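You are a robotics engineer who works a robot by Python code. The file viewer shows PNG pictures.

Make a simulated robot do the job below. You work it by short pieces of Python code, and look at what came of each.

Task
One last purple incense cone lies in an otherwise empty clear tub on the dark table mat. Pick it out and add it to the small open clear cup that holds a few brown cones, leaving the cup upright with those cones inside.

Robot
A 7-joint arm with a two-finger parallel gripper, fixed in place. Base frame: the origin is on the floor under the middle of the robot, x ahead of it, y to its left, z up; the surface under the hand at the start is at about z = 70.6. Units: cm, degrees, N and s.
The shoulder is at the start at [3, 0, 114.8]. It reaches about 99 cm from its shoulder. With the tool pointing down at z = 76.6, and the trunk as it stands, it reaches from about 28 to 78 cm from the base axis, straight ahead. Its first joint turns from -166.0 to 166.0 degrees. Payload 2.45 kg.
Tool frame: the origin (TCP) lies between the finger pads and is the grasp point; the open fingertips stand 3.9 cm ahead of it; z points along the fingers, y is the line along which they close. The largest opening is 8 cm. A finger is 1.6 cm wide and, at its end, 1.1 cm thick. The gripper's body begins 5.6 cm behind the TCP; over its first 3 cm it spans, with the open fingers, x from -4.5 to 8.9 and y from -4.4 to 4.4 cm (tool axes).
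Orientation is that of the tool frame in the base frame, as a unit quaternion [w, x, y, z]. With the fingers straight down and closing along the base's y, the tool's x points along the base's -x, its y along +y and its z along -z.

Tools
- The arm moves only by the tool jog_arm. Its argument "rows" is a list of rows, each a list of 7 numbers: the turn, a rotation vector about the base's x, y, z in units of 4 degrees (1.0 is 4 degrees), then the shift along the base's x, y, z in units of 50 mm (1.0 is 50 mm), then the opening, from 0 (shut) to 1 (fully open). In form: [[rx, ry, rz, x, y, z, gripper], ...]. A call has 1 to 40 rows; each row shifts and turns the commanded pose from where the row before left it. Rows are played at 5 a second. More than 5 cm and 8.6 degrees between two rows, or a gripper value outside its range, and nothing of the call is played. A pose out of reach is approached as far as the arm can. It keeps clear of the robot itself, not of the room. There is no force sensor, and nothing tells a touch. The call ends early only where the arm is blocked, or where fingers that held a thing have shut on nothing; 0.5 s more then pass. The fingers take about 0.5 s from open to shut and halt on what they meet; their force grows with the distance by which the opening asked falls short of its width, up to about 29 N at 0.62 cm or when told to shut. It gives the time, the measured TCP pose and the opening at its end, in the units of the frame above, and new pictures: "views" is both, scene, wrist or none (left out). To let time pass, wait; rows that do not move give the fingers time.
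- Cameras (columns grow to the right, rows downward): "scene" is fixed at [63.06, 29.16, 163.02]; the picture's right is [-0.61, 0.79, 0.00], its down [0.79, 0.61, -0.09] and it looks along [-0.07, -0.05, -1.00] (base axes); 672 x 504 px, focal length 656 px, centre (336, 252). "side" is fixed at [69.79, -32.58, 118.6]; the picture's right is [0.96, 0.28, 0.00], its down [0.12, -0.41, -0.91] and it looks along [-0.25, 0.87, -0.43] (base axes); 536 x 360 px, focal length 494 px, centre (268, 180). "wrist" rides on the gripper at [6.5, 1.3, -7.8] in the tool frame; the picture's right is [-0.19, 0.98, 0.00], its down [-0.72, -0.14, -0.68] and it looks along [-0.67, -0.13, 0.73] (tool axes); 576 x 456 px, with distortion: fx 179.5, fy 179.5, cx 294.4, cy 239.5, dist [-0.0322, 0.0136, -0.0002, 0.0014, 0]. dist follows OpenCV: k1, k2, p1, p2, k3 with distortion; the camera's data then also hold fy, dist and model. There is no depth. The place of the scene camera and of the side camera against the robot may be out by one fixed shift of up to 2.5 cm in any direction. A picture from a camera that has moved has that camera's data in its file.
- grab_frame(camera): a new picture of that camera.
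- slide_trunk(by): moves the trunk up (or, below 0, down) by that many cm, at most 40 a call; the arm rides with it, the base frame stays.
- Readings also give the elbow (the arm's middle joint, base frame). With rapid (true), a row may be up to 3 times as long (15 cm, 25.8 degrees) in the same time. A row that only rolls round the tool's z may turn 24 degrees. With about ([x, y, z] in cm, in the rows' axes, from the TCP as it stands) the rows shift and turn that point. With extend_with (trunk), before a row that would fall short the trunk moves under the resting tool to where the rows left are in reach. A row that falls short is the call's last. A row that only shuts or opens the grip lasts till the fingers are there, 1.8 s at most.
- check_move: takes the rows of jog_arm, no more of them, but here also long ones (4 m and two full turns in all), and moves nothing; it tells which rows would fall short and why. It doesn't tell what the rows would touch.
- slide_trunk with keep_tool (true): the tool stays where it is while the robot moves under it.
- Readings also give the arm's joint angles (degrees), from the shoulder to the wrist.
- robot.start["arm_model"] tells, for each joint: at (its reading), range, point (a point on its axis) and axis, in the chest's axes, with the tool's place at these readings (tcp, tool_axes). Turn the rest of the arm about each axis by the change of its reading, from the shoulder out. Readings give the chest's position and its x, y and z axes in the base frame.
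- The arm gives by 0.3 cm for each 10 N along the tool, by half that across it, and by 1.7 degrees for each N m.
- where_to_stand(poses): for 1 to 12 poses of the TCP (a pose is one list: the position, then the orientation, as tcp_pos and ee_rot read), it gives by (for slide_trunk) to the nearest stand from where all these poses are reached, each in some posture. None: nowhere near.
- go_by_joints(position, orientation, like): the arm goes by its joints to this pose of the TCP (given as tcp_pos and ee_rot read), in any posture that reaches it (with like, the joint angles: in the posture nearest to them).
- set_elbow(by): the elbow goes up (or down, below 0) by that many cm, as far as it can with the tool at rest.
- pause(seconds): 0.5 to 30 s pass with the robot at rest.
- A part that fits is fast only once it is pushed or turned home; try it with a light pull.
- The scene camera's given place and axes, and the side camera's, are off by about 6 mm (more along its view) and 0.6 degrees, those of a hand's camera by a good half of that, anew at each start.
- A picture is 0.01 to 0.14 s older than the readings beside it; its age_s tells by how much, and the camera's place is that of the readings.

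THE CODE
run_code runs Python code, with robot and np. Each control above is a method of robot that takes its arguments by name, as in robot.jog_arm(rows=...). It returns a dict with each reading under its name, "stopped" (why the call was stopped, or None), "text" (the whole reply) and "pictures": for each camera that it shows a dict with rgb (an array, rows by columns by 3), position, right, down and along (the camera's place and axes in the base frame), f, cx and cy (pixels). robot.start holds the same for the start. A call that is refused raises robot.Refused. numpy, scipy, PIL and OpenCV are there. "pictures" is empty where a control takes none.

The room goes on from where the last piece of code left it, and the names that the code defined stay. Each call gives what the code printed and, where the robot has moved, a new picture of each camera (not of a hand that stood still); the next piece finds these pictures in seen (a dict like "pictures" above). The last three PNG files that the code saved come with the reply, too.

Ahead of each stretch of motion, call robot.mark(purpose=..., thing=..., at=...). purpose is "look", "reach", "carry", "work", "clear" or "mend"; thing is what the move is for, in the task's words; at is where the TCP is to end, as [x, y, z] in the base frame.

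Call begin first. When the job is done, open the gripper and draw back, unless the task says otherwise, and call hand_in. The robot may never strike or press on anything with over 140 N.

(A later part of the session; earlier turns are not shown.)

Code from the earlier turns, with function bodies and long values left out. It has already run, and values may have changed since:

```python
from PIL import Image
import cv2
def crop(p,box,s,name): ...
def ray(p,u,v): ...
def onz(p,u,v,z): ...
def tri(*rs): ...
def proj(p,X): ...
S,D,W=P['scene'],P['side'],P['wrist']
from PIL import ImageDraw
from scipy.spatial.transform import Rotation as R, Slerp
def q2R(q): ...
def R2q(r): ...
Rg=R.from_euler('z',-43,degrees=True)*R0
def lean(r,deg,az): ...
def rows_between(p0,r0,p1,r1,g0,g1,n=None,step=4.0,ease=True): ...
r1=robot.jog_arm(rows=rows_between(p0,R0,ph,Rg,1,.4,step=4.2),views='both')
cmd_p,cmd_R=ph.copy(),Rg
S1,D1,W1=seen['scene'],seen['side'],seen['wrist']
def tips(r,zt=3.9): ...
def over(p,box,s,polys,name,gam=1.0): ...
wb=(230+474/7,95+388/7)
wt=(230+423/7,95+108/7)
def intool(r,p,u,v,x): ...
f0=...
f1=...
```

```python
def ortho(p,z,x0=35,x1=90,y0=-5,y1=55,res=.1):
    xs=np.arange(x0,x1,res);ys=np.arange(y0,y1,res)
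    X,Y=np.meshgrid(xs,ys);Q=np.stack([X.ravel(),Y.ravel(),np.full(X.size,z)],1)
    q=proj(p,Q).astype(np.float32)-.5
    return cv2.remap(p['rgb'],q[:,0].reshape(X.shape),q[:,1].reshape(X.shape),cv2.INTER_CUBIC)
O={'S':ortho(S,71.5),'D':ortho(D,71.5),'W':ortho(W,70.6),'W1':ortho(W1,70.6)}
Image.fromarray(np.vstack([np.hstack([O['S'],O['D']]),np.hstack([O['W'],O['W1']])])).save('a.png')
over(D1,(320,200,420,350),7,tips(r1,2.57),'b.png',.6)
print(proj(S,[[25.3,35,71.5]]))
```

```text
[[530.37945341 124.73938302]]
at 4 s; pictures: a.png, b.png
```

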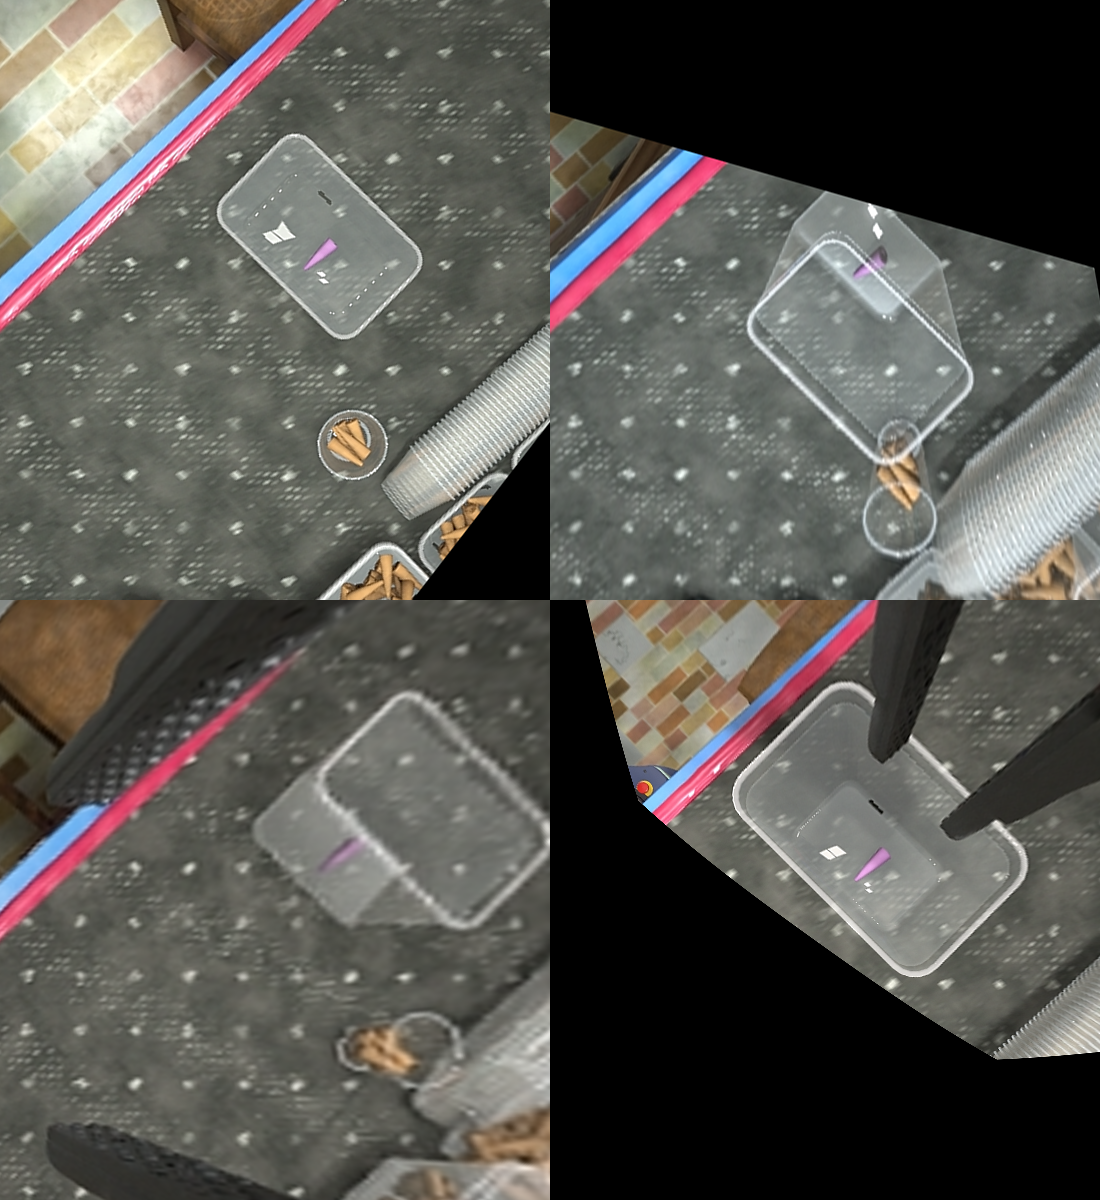

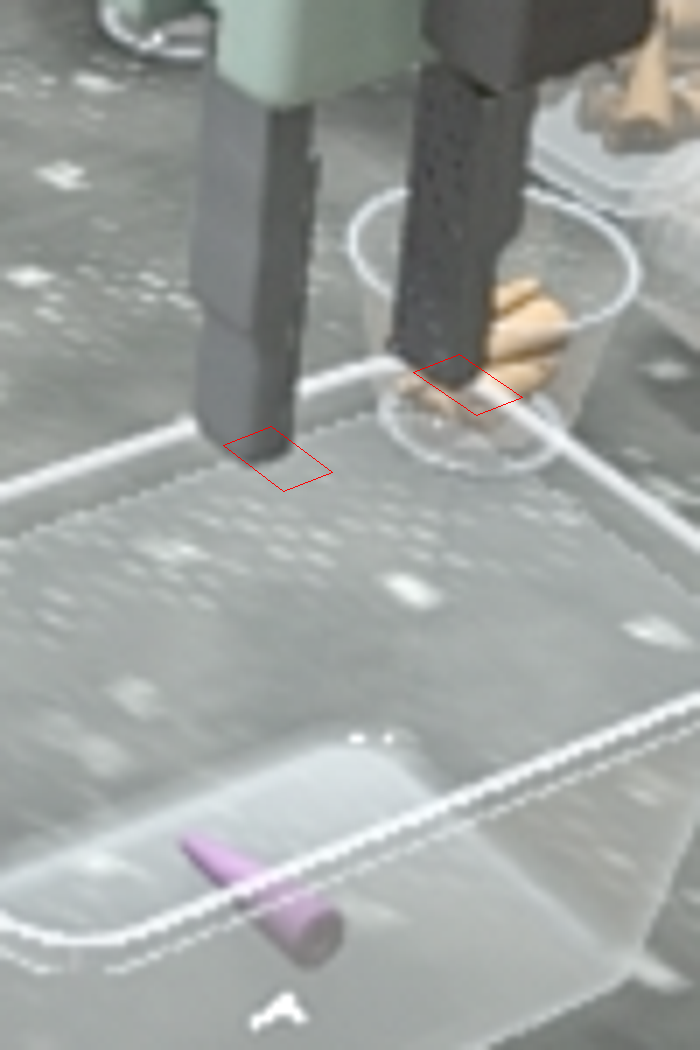

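```python
from scipy import ndimage as ni
from scipy.optimize import least_squares
ext=dict(x0=25,x1=95,y0=-5,y1=65,res=.1)
def g(a): 
    a=cv2.cvtColor(a,cv2.COLOR_RGB2GRAY).astype(np.float32); return ni.gaussian_filter(a,1.5)-ni.gaussian_filter(a,9)
OS=ortho(S,71.5,**ext); GS=g(OS)
sm=ni.gaussian_filter(GS,1.5)
pk=np.argwhere((sm==ni.maximum_filter(sm,25))&(sm>14))
def sat(a): a=a.astype(int); return (a.max(-1)-a.min(-1))
good=[]
for i,j in pk:
    if not(40<i<660 and 40<j<660): continue
    pa=OS[i-12:i+13,j-12:j+13]
    ring=np.concatenate([pa[0],pa[-1],pa[:,0],pa[:,-1]])
    if sat(pa).max()<35 and ring.mean(1).max()<150 and ring.min()>20: good.append((i,j))
print(len(good))
def xy(i,j,z): return np.array([ext['x0']+j*.1,ext['y0']+i*.1,z])
def match(p,z,rad=24,h=10,th=.8):
    G=g(ortho(p,z,**ext));out={}
    for n,(i,j) in enumerate(good):
        T=GS[i-h:i+h+1,j-h:j+h+1];A=G[i-h-rad:i+h+rad+1,j-h-rad:j+h+rad+1]
        if A.std()<.5: continue
        c=cv2.matchTemplate(A,T,cv2.TM_CCOEFF_NORMED);a,b=np.unravel_index(c.argmax(),c.shape)
        if c.max()<th or a in(0,2*rad) or b in (0,2*rad): continue
        da=.5*(c[a-1,b]-c[a+1,b])/(c[a-1,b]-2*c[a,b]+c[a+1,b]);db=.5*(c[a,b-1]-c[a,b+1])/(c[a,b-1]-2*c[a,b]+c[a,b+1])
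        out[n]=proj(p,xy(i+a+da-rad,j+b+db-rad,z))[0]
    return out
obs={'S':{n:proj(S,xy(i,j,71.5))[0] for n,(i,j) in enumerate(good)},'D':match(D,71.5,8),'W':match(W,70.6),'W1':match(W1,70.6,18)}
print({k:len(v) for k,v in obs.items()})
views={'S':(S,None),'D':(D,None),'W':(W,robot.start),'W1':(W1,r1)}
def adj(p,r,x,kind):
    q=dict(p)
    if kind[0]=='W':
        M=q2R(r['ee_rot']).as_matrix(); t=M@x[0:3]; rv=M@x[3:6]
    elif kind[0]=='S': t=x[6:9]+x[18:21];rv=x[9:12]
    else: t=x[12:15]+x[18:21];rv=x[15:18]
    Q=R.from_rotvec(rv,degrees=True).as_matrix()
    q['position']=p['position']+t
    for a in('right','down','along'): q[a]=Q@p[a]
    return q
extra={'base':{'S':(256.5,296),'D':(365.8,334),'W1':wb},'tip':{'S':(284.75,291.75),'D':(345.9,319.9),'W1':wt},
       'cup':{'S':(363.25,397.25),'D':(390.6,236.6),'W':(225+627/6,225+258/6)}}
def tipc(r): 
    return np.array(r['tcp_pos'])+q2R(r['ee_rot']).as_matrix()[:,2]*(3.9-.565*(4-r['finger_gap']/2))
known=[('D',tipc(robot.start),np.array([109.2,53.6])),('D',tipc(r1),proj(D,tipc(r1))[0]+np.array([-30,-22])/7)]
def solve():
    def res(x,ret=False):
        C={k:adj(p,r,x,k) for k,(p,r) in views.items()}
        o=[x[0:3]/.25,x[3:6]/.3,x[6:9]/.5,x[9:12]/.45,x[12:15]/.5,x[15:18]/.45,x[18:21]/1.3]
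        X={n:onz(C['S'],*uv,x[21]) for n,uv in obs['S'].items()}
        st={}
        for k in obs:
            if k=='S':continue
            ns=list(obs[k]);e=proj(C[k],np.array([X[n] for n in ns]))-np.array([obs[k][n] for n in ns])
            st[k]=np.median(np.abs(e)).round(2)
            e=e.ravel()/.5; o.append(e/np.sqrt(1+(e/2)**2))
        pts={}
        for nm,d in extra.items():
            A=np.zeros((3,3));b=np.zeros(3)
            for k,uv in d.items():
                oo,dd=ray(C[k],*uv);M=np.eye(3)-np.outer(dd,dd);A+=M;b+=M@oo
            Y=np.linalg.solve(A,b);pts[nm]=Y
            for k,uv in d.items(): o.append((proj(C[k],Y)[0]-uv)/.8)
        for k,Y,uv in known:
            o.append((proj(C[k],Y)[0]-uv)/.8); st[k+str(Y.round())]=(proj(C[k],Y)[0]-uv).round(1)
        if ret: return C,pts,st
        return np.concatenate(o)
    x=np.zeros(22);x[21]=70.8;x[18:21]=[.3,.9,-.7]
    s=least_squares(res,x,diff_step=None,x_scale=1.0,jac='3-point')
    sd=np.sqrt(np.diag(np.linalg.inv(s.jac.T@s.jac)))
    C,pts,st=res(s.x,True)
    print(s.x[:21].round(2).reshape(-1,3),'mat',s.x[21].round(2),'+-',sd[21].round(2));print({k:v.round(2) for k,v in pts.items()},st)
    return s.x,C,pts
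xs,C,pts=solve()
```

```text
122
{'S': 122, 'D': 81, 'W': 84, 'W1': 28}
[[-0.51  0.2   0.46]
 [-0.26  0.3  -0.1 ]
 [-0.08  0.03  0.29]
 [ 0.31 -0.05  0.04]
 [ 0.15  0.07 -0.38]
 [ 0.19  0.05  0.11]
 [ 0.51  0.69 -0.57]] mat 70.53 +- 0.13
{'base': array([68.78, 20.49, 71.51]), 'tip': array([65.89, 23.12, 71.01]), 'cup': array([70.41, 40.16, 75.22])} {'D': np.float64(0.06), 'W': np.float64(0.05), 'W1': np.float64(0.13), 'D[ 25.  36. 103.]': array([ 0.2, -0.3]), 'D[68. 20. 84.]': array([-0.2,  1. ])}
at 4 s; pictures: none, as the robot has not moved
```

```python
def rrect(cx,cy,th,a,b,r,z,n=12):
    o=[]
    for k,(sx,sy) in enumerate([(1,1),(-1,1),(-1,-1),(1,-1)]):
        for t in np.linspace(0,90,n)+90*k:
            o.append([sx*(a-r)+r*np.cos(np.radians(t)),sy*(b-r)+r*np.sin(np.radians(t))])
    o=np.array(o+o[:1]); d=np.r_[0,np.cumsum(np.linalg.norm(np.diff(o,axis=0),axis=1))]; s=np.linspace(0,d[-1],240,endpoint=False)
    o=np.stack([np.interp(s,d,o[:,0]),np.interp(s,d,o[:,1])],1)
    c,s=np.cos(np.radians(th)),np.sin(np.radians(th))
    return np.c_[cx+o[:,0]*c-o[:,1]*s,cy+o[:,0]*s+o[:,1]*c,np.full(len(o),z)]
from scipy.optimize import minimize
v=np.array([67.1,20.6,45,8.6,5.5,1.8,78.45])
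for sg in (2,1):
    G={k:ni.gaussian_filter(C[k]['rgb'].mean(2),sg*(2 if k=='W1' else 1)) for k in('S','D','W1')}
    def cost(v):
        X=rrect(*v);return -sum(ni.map_coordinates(G[k],(proj(C[k],X)-.5)[:,::-1].T,order=1).mean() for k in G)
    v=minimize(cost,v,method='Nelder-Mead',options=dict(initial_simplex=np.vstack([v,v+np.eye(7)*.15]),maxiter=2000)).x
print(v.round(2)); tub=v
over(C['W1'],(140,30,420,240),4,[rrect(*v)],'a.png')
CD1=dict(C['D']);CD1['rgb']=D1['rgb']
M=q2R(r1['ee_rot']).as_matrix();p=np.array(r1['tcp_pos'])
def T(l): return np.array([p+M@np.array(a) for a in l])
over(CD1,(320,130,440,280),7,[rrect(*v),T([(-4.5,-4.4,-5.6),(-4.5,4.4,-5.6),(8.9,4.4,-5.6),(8.9,-4.4,-5.6)]),T([(6,1.5,-7.35),(6,1.5,-5.6)])]+tips(r1,2.57),'b.png',.6)
for k in f0:
    a=f0[k];b=f1[k]
    A=intool(robot.start,C['W'],120+a[0]/3,160+a[1]/3,a[2]);B=intool(r1,C['W1'],170+b[0]/5,170+b[1]/5,b[2])
    print(k,A,B,(B-A).round(2))
```

```text
[67.12 20.62 44.94  8.65  5.51  1.88 78.49]
Lback [ 0.8  -4.19 -2.  ] [ 0.8  -2.05 -3.32] [ 0.    2.14 -1.32]
Rback [ 0.8  4.5 -2.1] [ 0.8   2.11 -3.3 ] [ 0.   -2.39 -1.2 ]
Lback_far [-0.8  -4.39 -1.87] [-0.8  -2.11 -3.25] [ 0.    2.28 -1.38]
Rback_far [-0.8   4.6  -1.96] [-0.8   2.1  -3.27] [ 0.   -2.5  -1.31]
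Ltip [ 0.8  -3.92  3.83] [ 0.8  -1.75  2.58] [ 0.    2.17 -1.25]
Rtip [0.8  4.23 3.87] [0.8  1.82 2.64] [ 0.   -2.41 -1.23]
Rstep [0.8  5.52 1.05] [ 0.8   3.08 -0.21] [ 0.   -2.44 -1.26]
at 4 s; pictures: a.png, b.png
```

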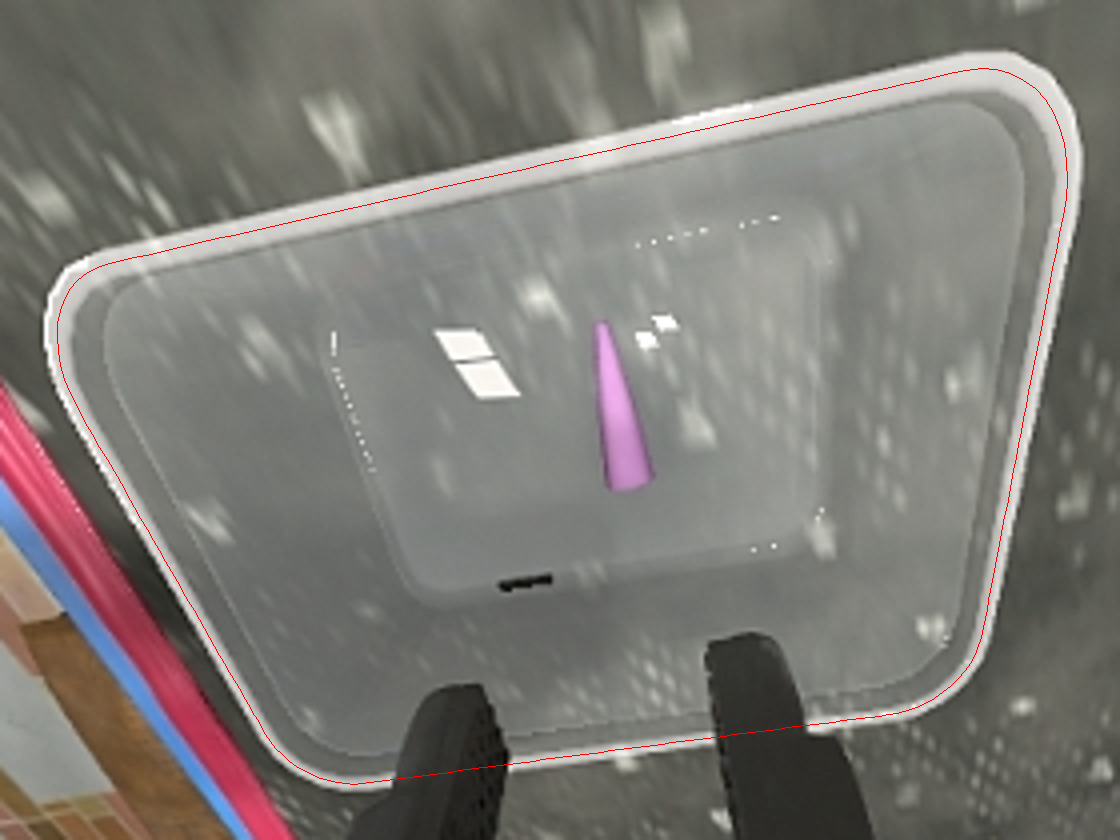

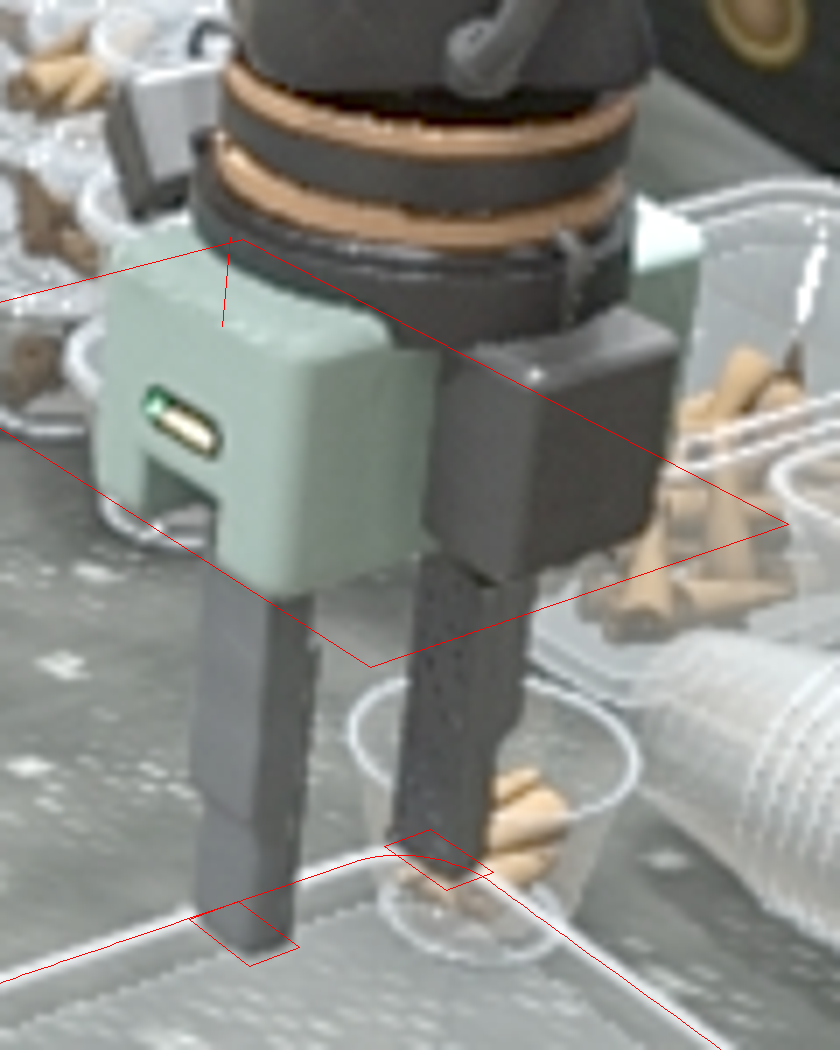

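```python
robot.mark(purpose='reach',thing='purple incense cone',at=[68.13,21.1,73.1])
p2=np.array([68.15,21.11,74.6])
# shift sideways early, then straight down
n=8; t=np.linspace(0,1,n+1); s=3*t**2-2*t**3; sxy=np.minimum(1,s*1.5)
path=np.c_[cmd_p[:2]+np.outer(sxy,p2[:2]-cmd_p[:2]),cmd_p[2]+s*(p2[2]-cmd_p[2])]
rows=[[0,0,0]+[float(a) for a in d/5]+[.31] for d in np.diff(path,axis=0)]
r2=robot.jog_arm(rows=rows); print(r2['text']); cmd_p=p2.copy()
```

```text
time_s: 6.4
tcp_pos: [68.03, 21.21, 74.59]
ee_rot: [-0.002, 0.366, 0.931, 0.0]
finger_gap: 2.47
joint angles: [-19.3, 76.9, -2.6, 61.0, 3.9, 42.3, 58.8]
elbow: [41.19, 13.09, 120.22]
joints allow a turn about the tool's z of: [140.0, -260.0]
trunk travel left (down, up): [-17.6, 36.4]
chest position: [0.03, 0.03, 114.84]
chest axes: [[1.0, 0.0008, -0.0003], [-0.0008, 1.0, -0.0001], [0.0003, 0.0001, 1.0]]
at 6 s; pictures: scene, wrist, side
```

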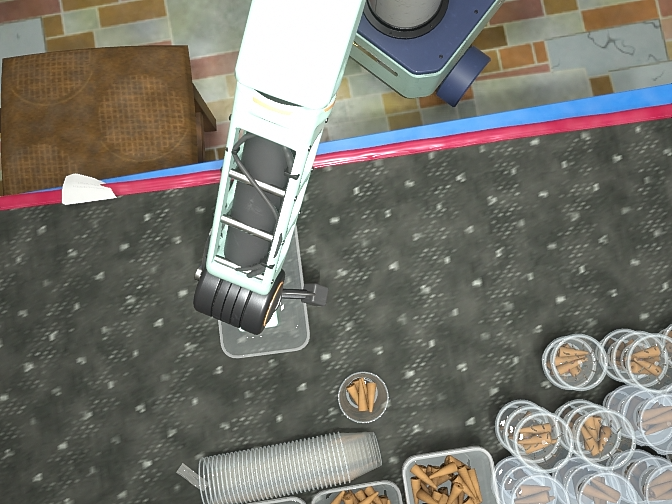

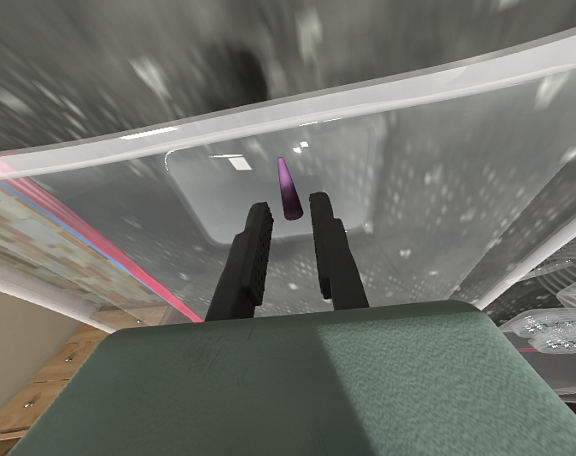

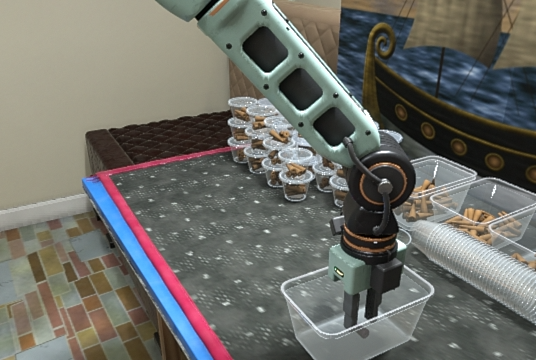

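```python
S2,D2,W2=seen['scene'],seen['side'],seen['wrist']
CW2=adj(W2,r2,xs,'W');CD2=adj(D2,None,xs,'D')
ax=[np.array([pts['base'],pts['tip']])]
over(CW2,(230,140,360,310),6,tips(r2,2.36)+ax,'a.png',.55)
over(CD2,(320,270,410,350),10,tips(r2,2.36)+ax,'b.png',.7)
over(CD2,(310,195,420,320),7,[],'c.png',.6)
```

```text
at 6 s; pictures: a.png, b.png, c.png
```

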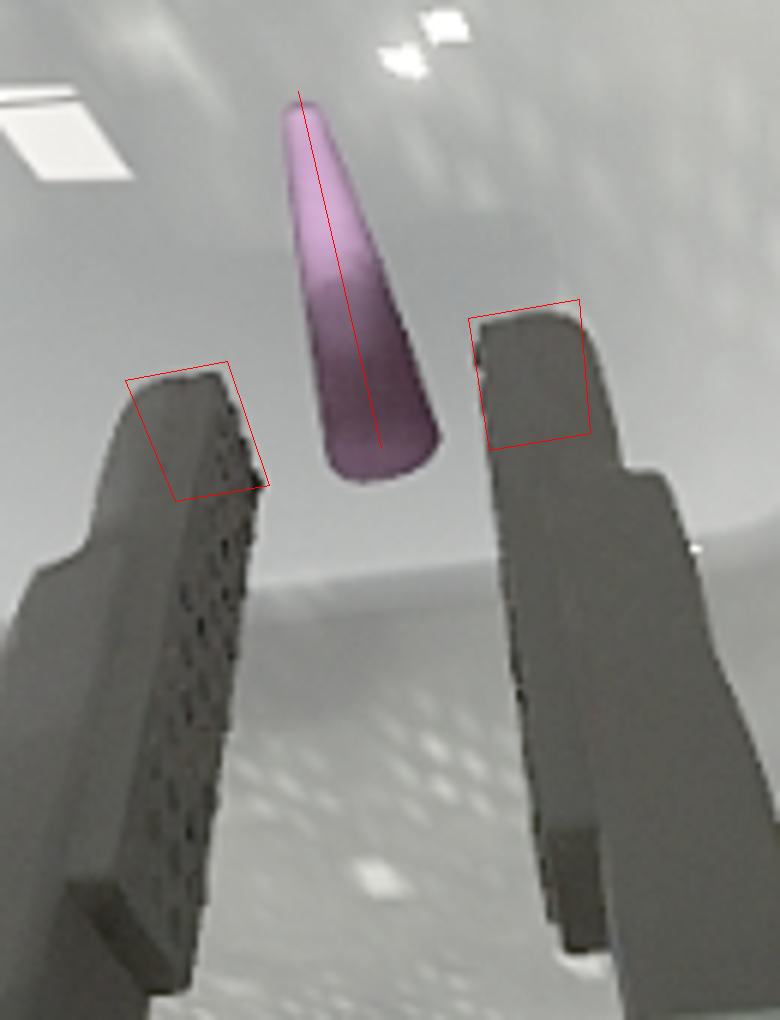

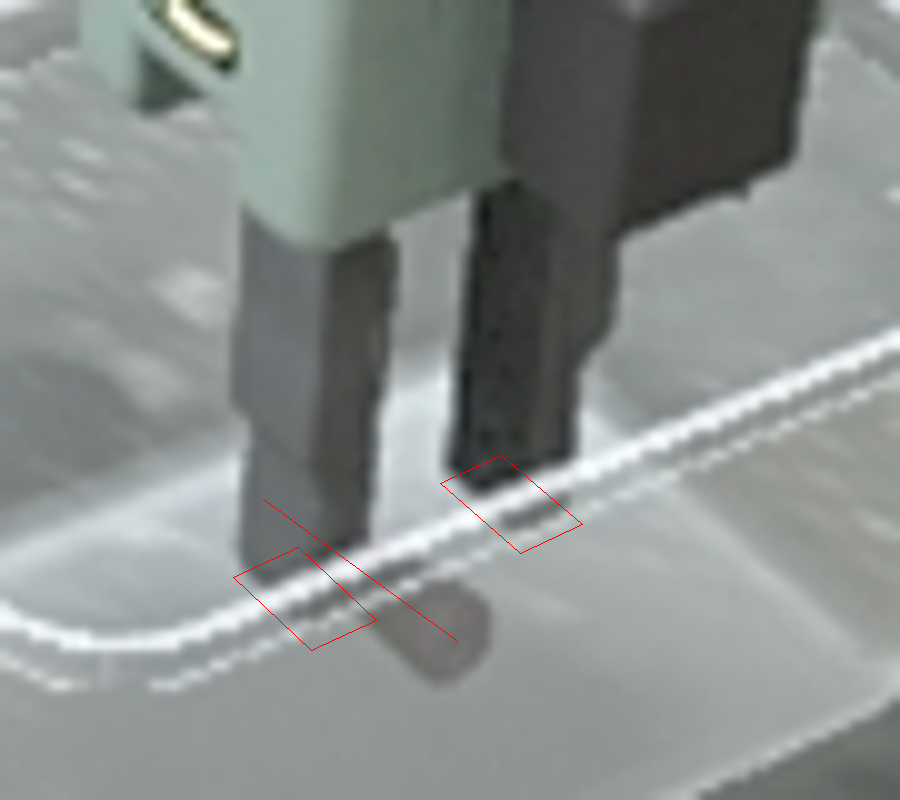

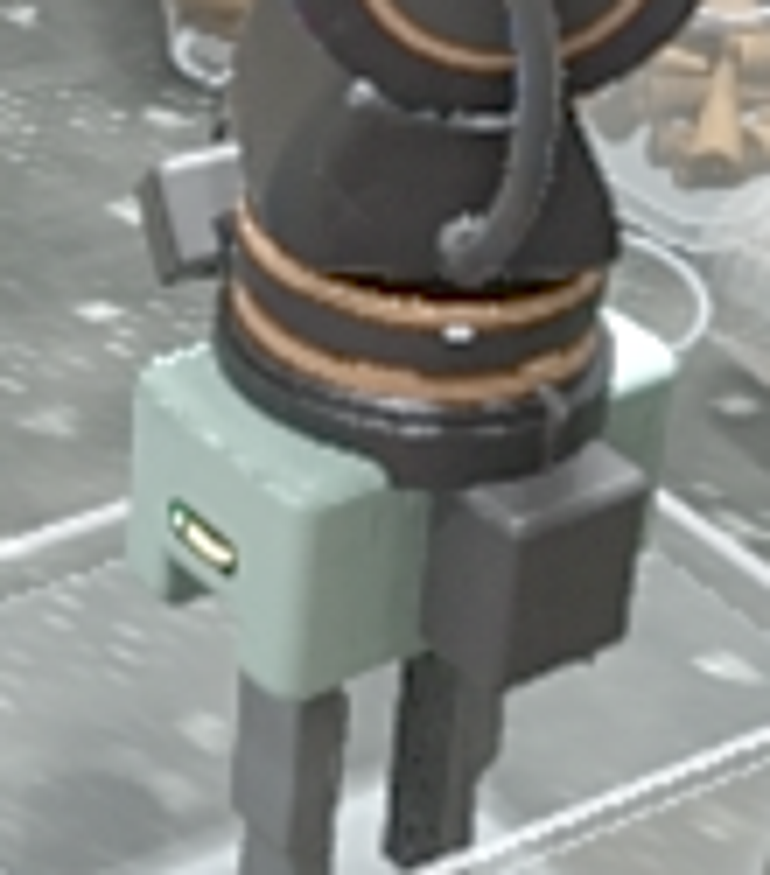

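```python
p3=np.array([68.30,20.97,73.12])
robot.mark(purpose='reach',thing='purple incense cone',at=p3.tolist())
rows=rows_between(cmd_p,Rg,p3,Rg,.26,.26,n=4)+[[0,0,0,0,0,0,.105]]
r3=robot.jog_arm(rows=rows,views='wrist'); print(r3['text']); cmd_p=p3.copy()
CW3=adj(r3['pictures']['wrist'],r3,xs,'W')
over(CW3,(230,140,360,310),6,tips(r3,2.0)+ax,'a.png',.55)
```

```text
time_s: 8.8
tcp_pos: [68.21, 20.97, 73.3]
ee_rot: [-0.003, 0.366, 0.931, 0.0]
finger_gap: 1.3
joint angles: [-19.0, 78.9, -2.6, 58.8, 3.9, 42.6, 58.7]
elbow: [41.55, 12.93, 118.86]
joints allow a turn about the tool's z of: [130.0, -260.0]
trunk travel left (down, up): [-17.6, 36.4]
chest position: [0.1, 0.03, 114.84]
chest axes: [[1.0, 0.0002, -0.0004], [-0.0002, 1.0, -0.0001], [0.0004, 0.0001, 1.0]]
at 9 s; pictures: scene, wrist, side, a.png
```

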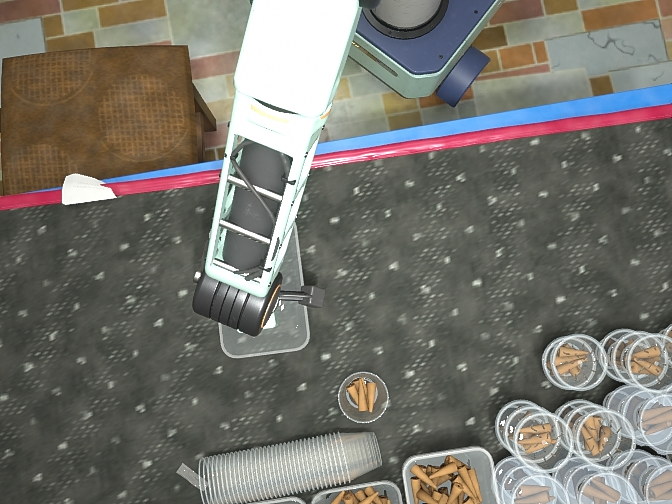

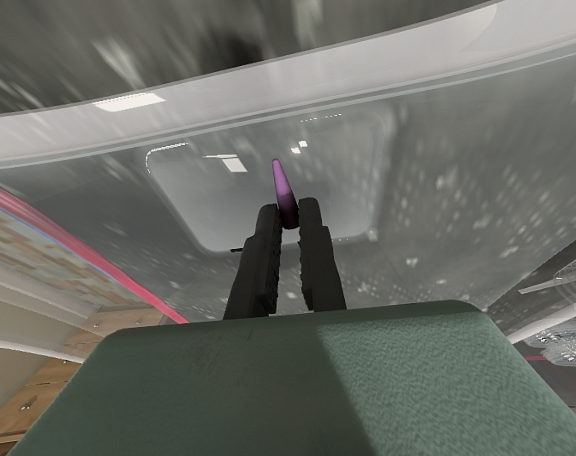

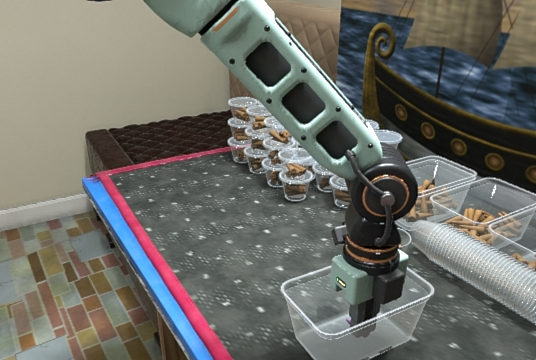

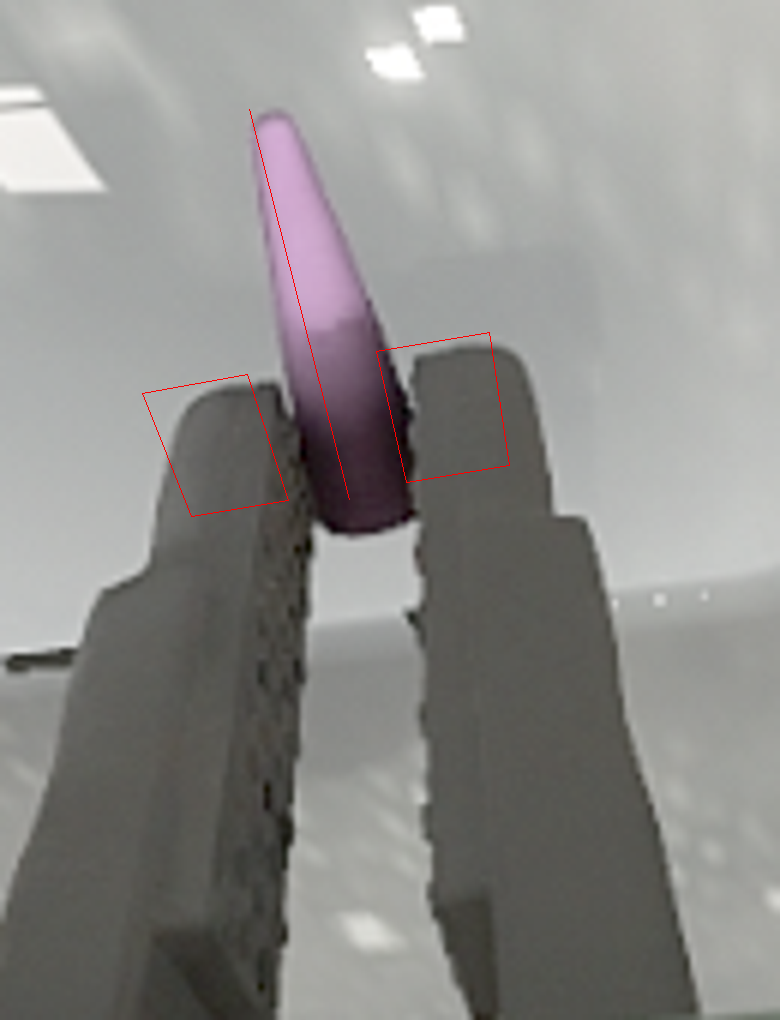

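```python
S3,D3,W3=seen['scene'],seen['side'],seen['wrist']
for r,p in((r1,W1),(r2,W2),(r3,r3['pictures']['wrist']),(r3,W3)):
    M=q2R(r['ee_rot']).as_matrix();print((M.T@(p['position']-r['tcp_pos'])).round(2),(M.T@p['along']).round(3),p['position'])
CW3=adj(W3,r3,xs,'W');CD3=adj(D3,None,xs,'D')
over(CW3,(250,145,330,245),10,[],'a.png',.45)
over(CD3,(320,280,410,360),10,tips(r3,2.0)+ax,'b.png',.7)
print(intool(r3,CW3,230+153/6,140+932/6,.8),intool(r3,CW3,230+493/6,140+890/6,.8))
print(intool(r2,CW2,230+68/6,140+882/6,.8),intool(r2,CW2,230+596/6,140+824/6,.8))
```

```text
[ 6.59  1.25 -7.74] [-0.668 -0.134  0.732] [64.28 25.56 93.93]
[ 6.55  1.22 -7.79] [-0.669 -0.133  0.732] [64.09 26.55 82.4 ]
[ 6.52  1.55 -7.76] [-0.669 -0.134  0.731] [64.53 26.53 81.09]
[ 6.52  1.55 -7.76] [-0.669 -0.134  0.731] [64.53 26.53 81.09]
[ 0.8  -0.64 -4.08] [ 0.8   1.33 -4.04]
[ 0.8  -1.59 -3.68] [ 0.8   1.61 -3.69]
at 9 s; pictures: a.png, b.png
```

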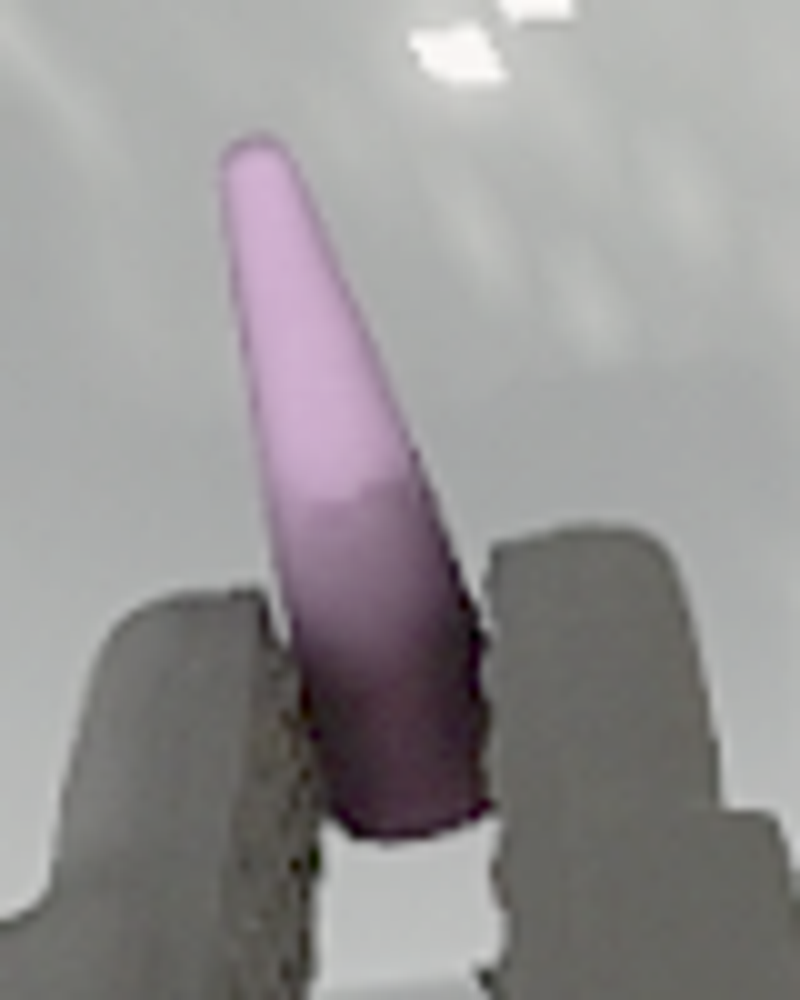

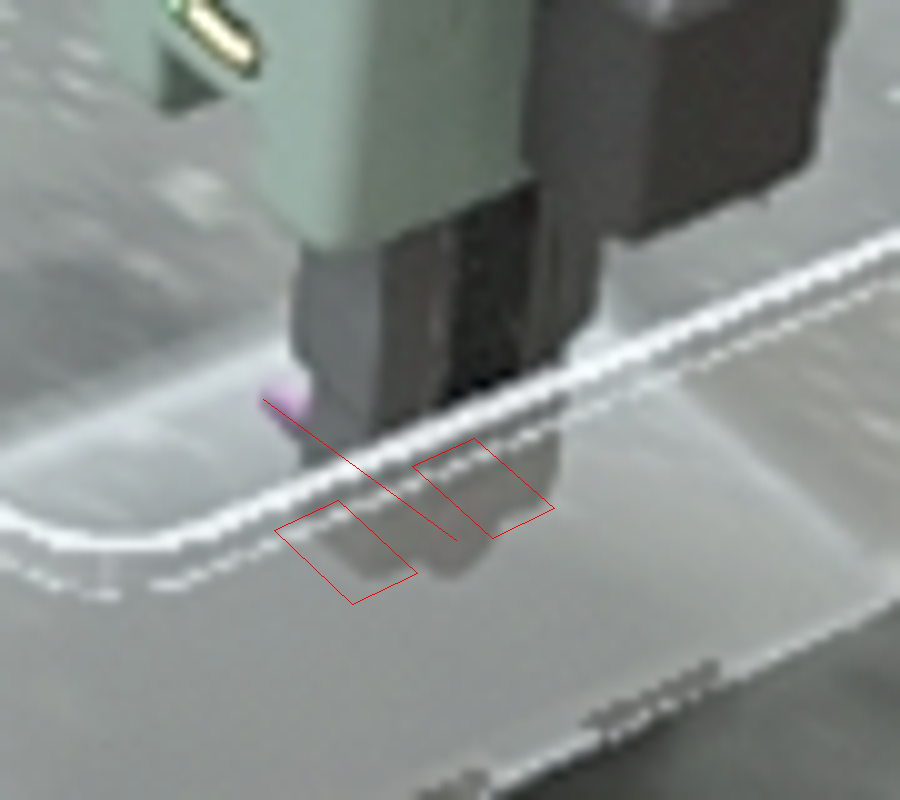

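```python
def sd(a,b): return tri(ray(C['S'],190+a[0]/4,200+a[1]/4),ray(C['D'],270+b[0]/5,210+b[1]/5))
print('right base',sd((727,733),(532,195)),'right tip',sd((723,848),(633,155)))
print('mid tip',sd((688,714),(560,208)),'mid base',sd((690,843),(645,180)))
p4=np.array([68.30,21.3,83.5])
robot.mark(purpose='carry',thing='purple incense cone',at=[70.6,39.3,77.0])
r4=robot.jog_arm(rows=rows_between(cmd_p,Rg,p4,Rg,.105,.105,n=7),views='wrist'); print(r4['text']); cmd_p=p4.copy()
over(r4['pictures']['wrist'],(250,145,330,245),10,[],'a.png',.45)
over(D,(365,220,416,272),16,[],'b.png',.9)
over(S,(333,367,393,427),14,[],'c.png',.9)
```

```text
right base (array([68.42, 40.27, 72.43]), [0.01, 0.01]) right tip (array([71.49, 42.38, 73.25]), [0.0, 0.0])
mid tip (array([69.04, 38.8 , 72.98]), [0.34, 0.34]) mid base (array([72.02, 41.45, 72.93]), [0.05, 0.05])
time_s: 10.7
tcp_pos: [68.38, 21.36, 83.53]
ee_rot: [-0.002, 0.366, 0.931, 0.0]
finger_gap: 1.3
joint angles: [-19.6, 67.4, -3.1, 66.1, 4.0, 46.9, 58.7]
elbow: [39.81, 12.91, 126.62]
joints allow a turn about the tool's z of: [140.0, -260.0]
trunk travel left (down, up): [-17.6, 36.4]
chest position: [0.09, 0.03, 114.84]
chest axes: [[1.0, 0.0002, -0.0003], [-0.0002, 1.0, -0.0001], [0.0003, 0.0001, 1.0]]
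at 11 s; pictures: scene, wrist, side, a.png, b.png, c.png
```

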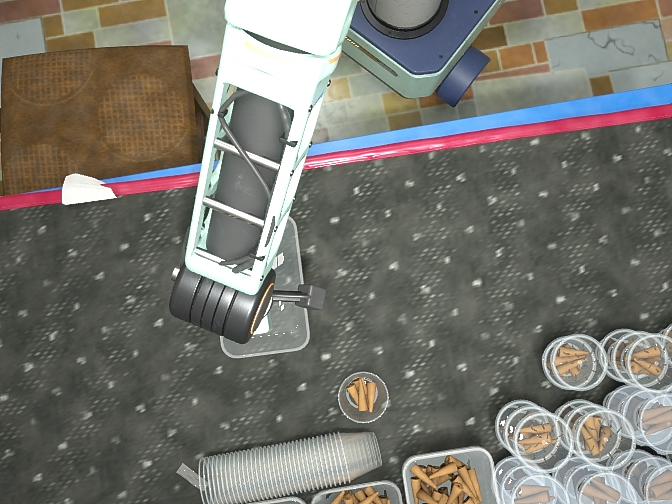

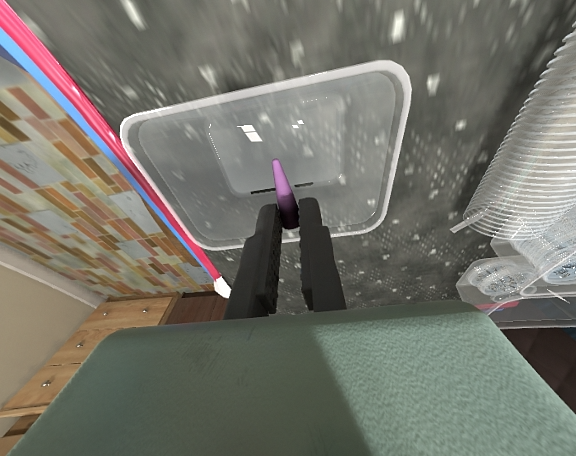

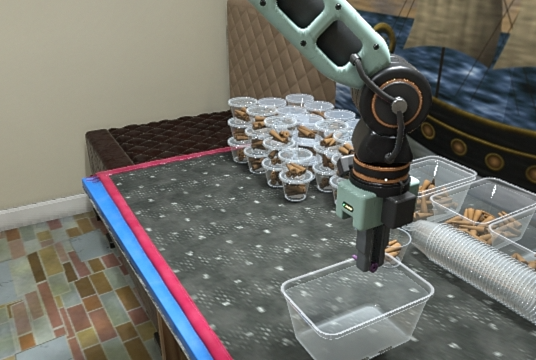

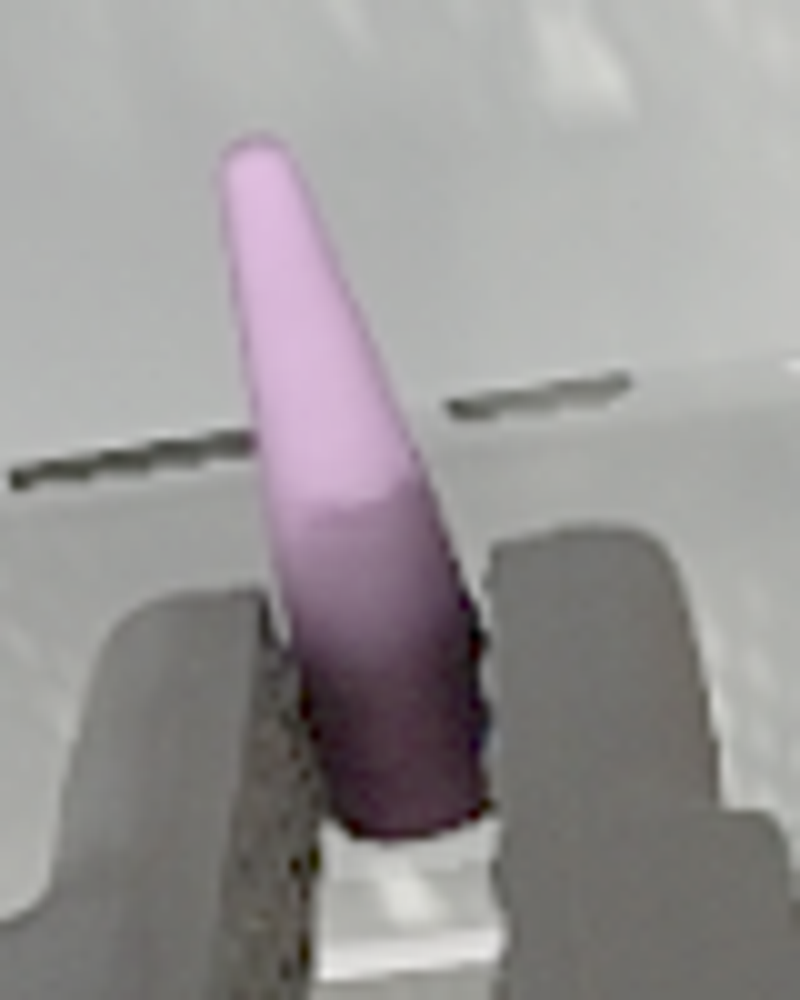

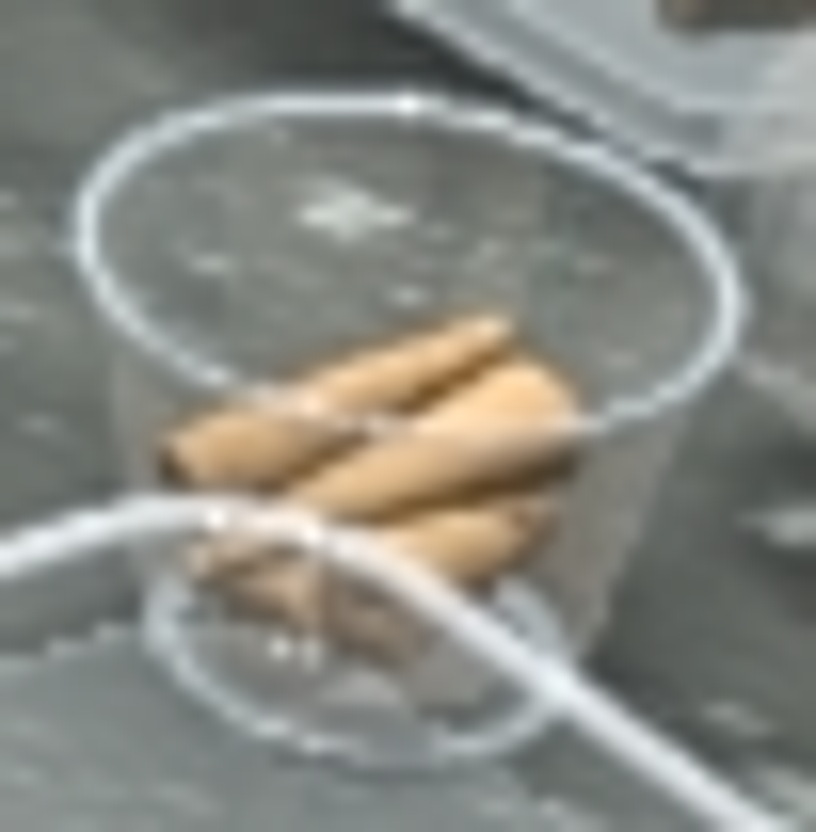

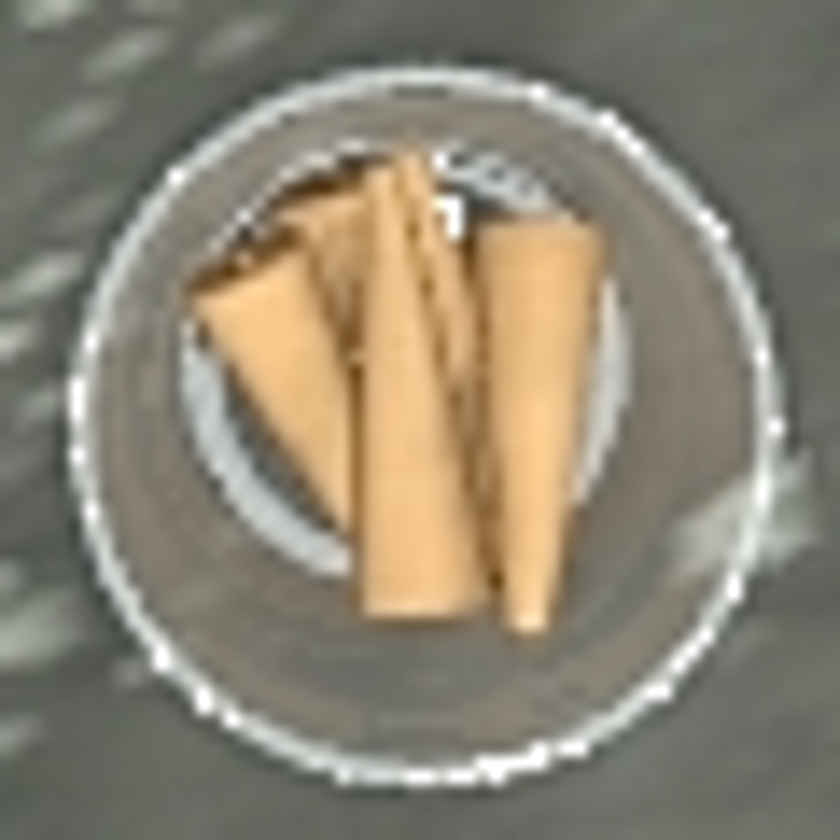

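```python
Rc=lean(Rg,14,35); Mc=Rc.as_matrix()
cup=pts['cup'].copy()
aim=np.array([cup[0]+.15,cup[1]+.12,74.2])
prel=aim-Mc@np.array([.8,0,2.0]); phov=prel+[0,0,2.8]
print(prel.round(2),phov.round(2))
n=13; t=np.linspace(0,1,n+1); s=3*t**2-2*t**3
B=[cmd_p,cmd_p+[1,9,.5],phov+[0,-.5,5],phov]
path=sum(np.outer(w,b) for w,b in zip([(1-s)**3,3*s*(1-s)**2,3*s*s*(1-s),s**3],B))
rv=(Rc*Rg.inv()).as_rotvec(degrees=True); sr=(path[:,1]-path[0,1])/(path[-1,1]-path[0,1])
rows=[[float(a) for a in list(rv*ds/4)+list(d/5)]+[.105] for ds,d in zip(np.diff(sr),np.diff(path,axis=0))]
print(path.round(1))
ck=robot.check_move(rows=rows+[[0,0,0,0,0,-3/5,.105],[0,0,0,.1,.06,0,.105]])['text']; print(ck)
if ck.startswith('every row is in reach'):
    robot.mark(purpose='carry',thing='purple incense cone',at=prel.round(2).tolist())
    r5=robot.jog_arm(rows=rows); print(r5['text']); cmd_p=phov.copy(); cmd_R=Rc
```

```text
[70.75 39.45 76.18] [70.75 39.45 78.98]
[[68.3 21.3 83.5]
 [68.4 21.8 83.5]
 [68.5 23.  83.6]
 [68.7 24.9 83.7]
 [69.  27.3 83.7]
 [69.4 29.8 83.7]
 [69.7 32.4 83.5]
 [70.1 34.7 83.1]
 [70.3 36.6 82.5]
 [70.5 38.  81.7]
 [70.7 38.8 80.7]
 [70.7 39.3 79.9]
 [70.7 39.4 79.2]
 [70.7 39.4 79. ]]
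every row is in reach
time_s: 13.9
tcp_pos: [70.67, 39.59, 79.01]
ee_rot: [0.066, 0.365, 0.923, 0.102]
finger_gap: 1.3
joint angles: [-30.6, 81.0, -1.8, 44.4, 4.6, 40.7, 70.6]
elbow: [38.3, 20.64, 117.35]
joints allow a turn about the tool's z of: [120.0, -270.0]
trunk travel left (down, up): [-17.6, 36.4]
chest position: [0.04, -0.1, 114.84]
chest axes: [[1.0, 0.0002, -0.0003], [-0.0002, 1.0, -0.0001], [0.0003, 0.0001, 1.0]]
at 14 s; pictures: scene, wrist, side
```

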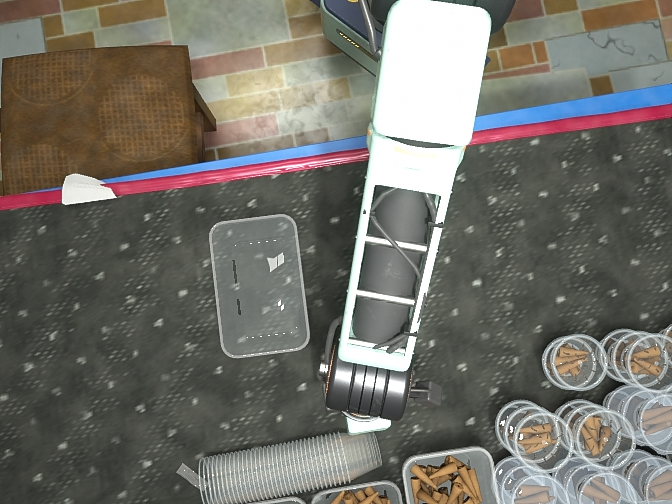

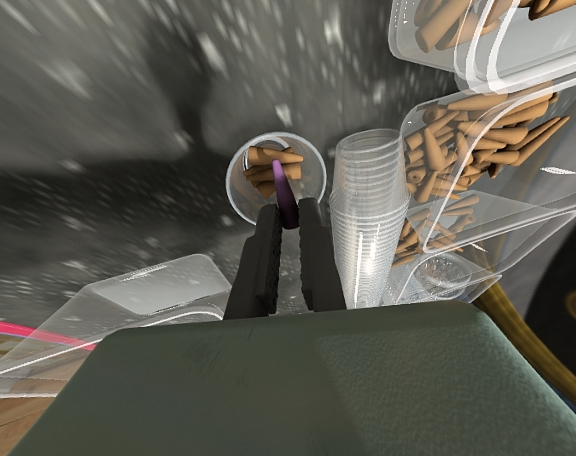

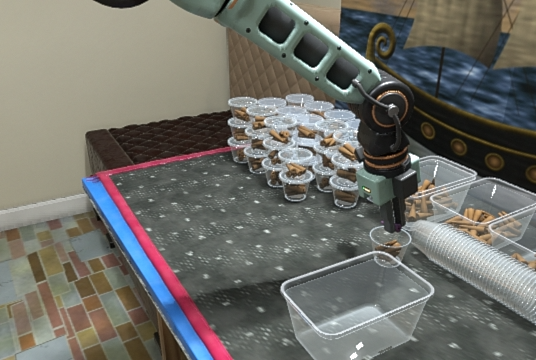

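```python
S5,D5,W5=seen['scene'],seen['side'],seen['wrist']
CW5=adj(W5,r5,xs,'W');CD5=adj(D5,None,xs,'D')
a=np.linspace(0,2*np.pi,60)
circ=np.c_[cup[0]+3.27*np.cos(a),cup[1]+3.27*np.sin(a),np.full(60,cup[2])]
rr=dict(r5);rr['finger_gap']=1.9
drop=[X-[0,0,1.8] for X in tips(rr,2.1)]
over(CW5,(210,115,350,255),7,[circ]+tips(r5,2.0)+drop,'a.png',.7)
over(CD5,(360,195,430,275),11,[circ]+tips(r5,2.0),'b.png',.7)
```

```text
at 14 s; pictures: a.png, b.png
```

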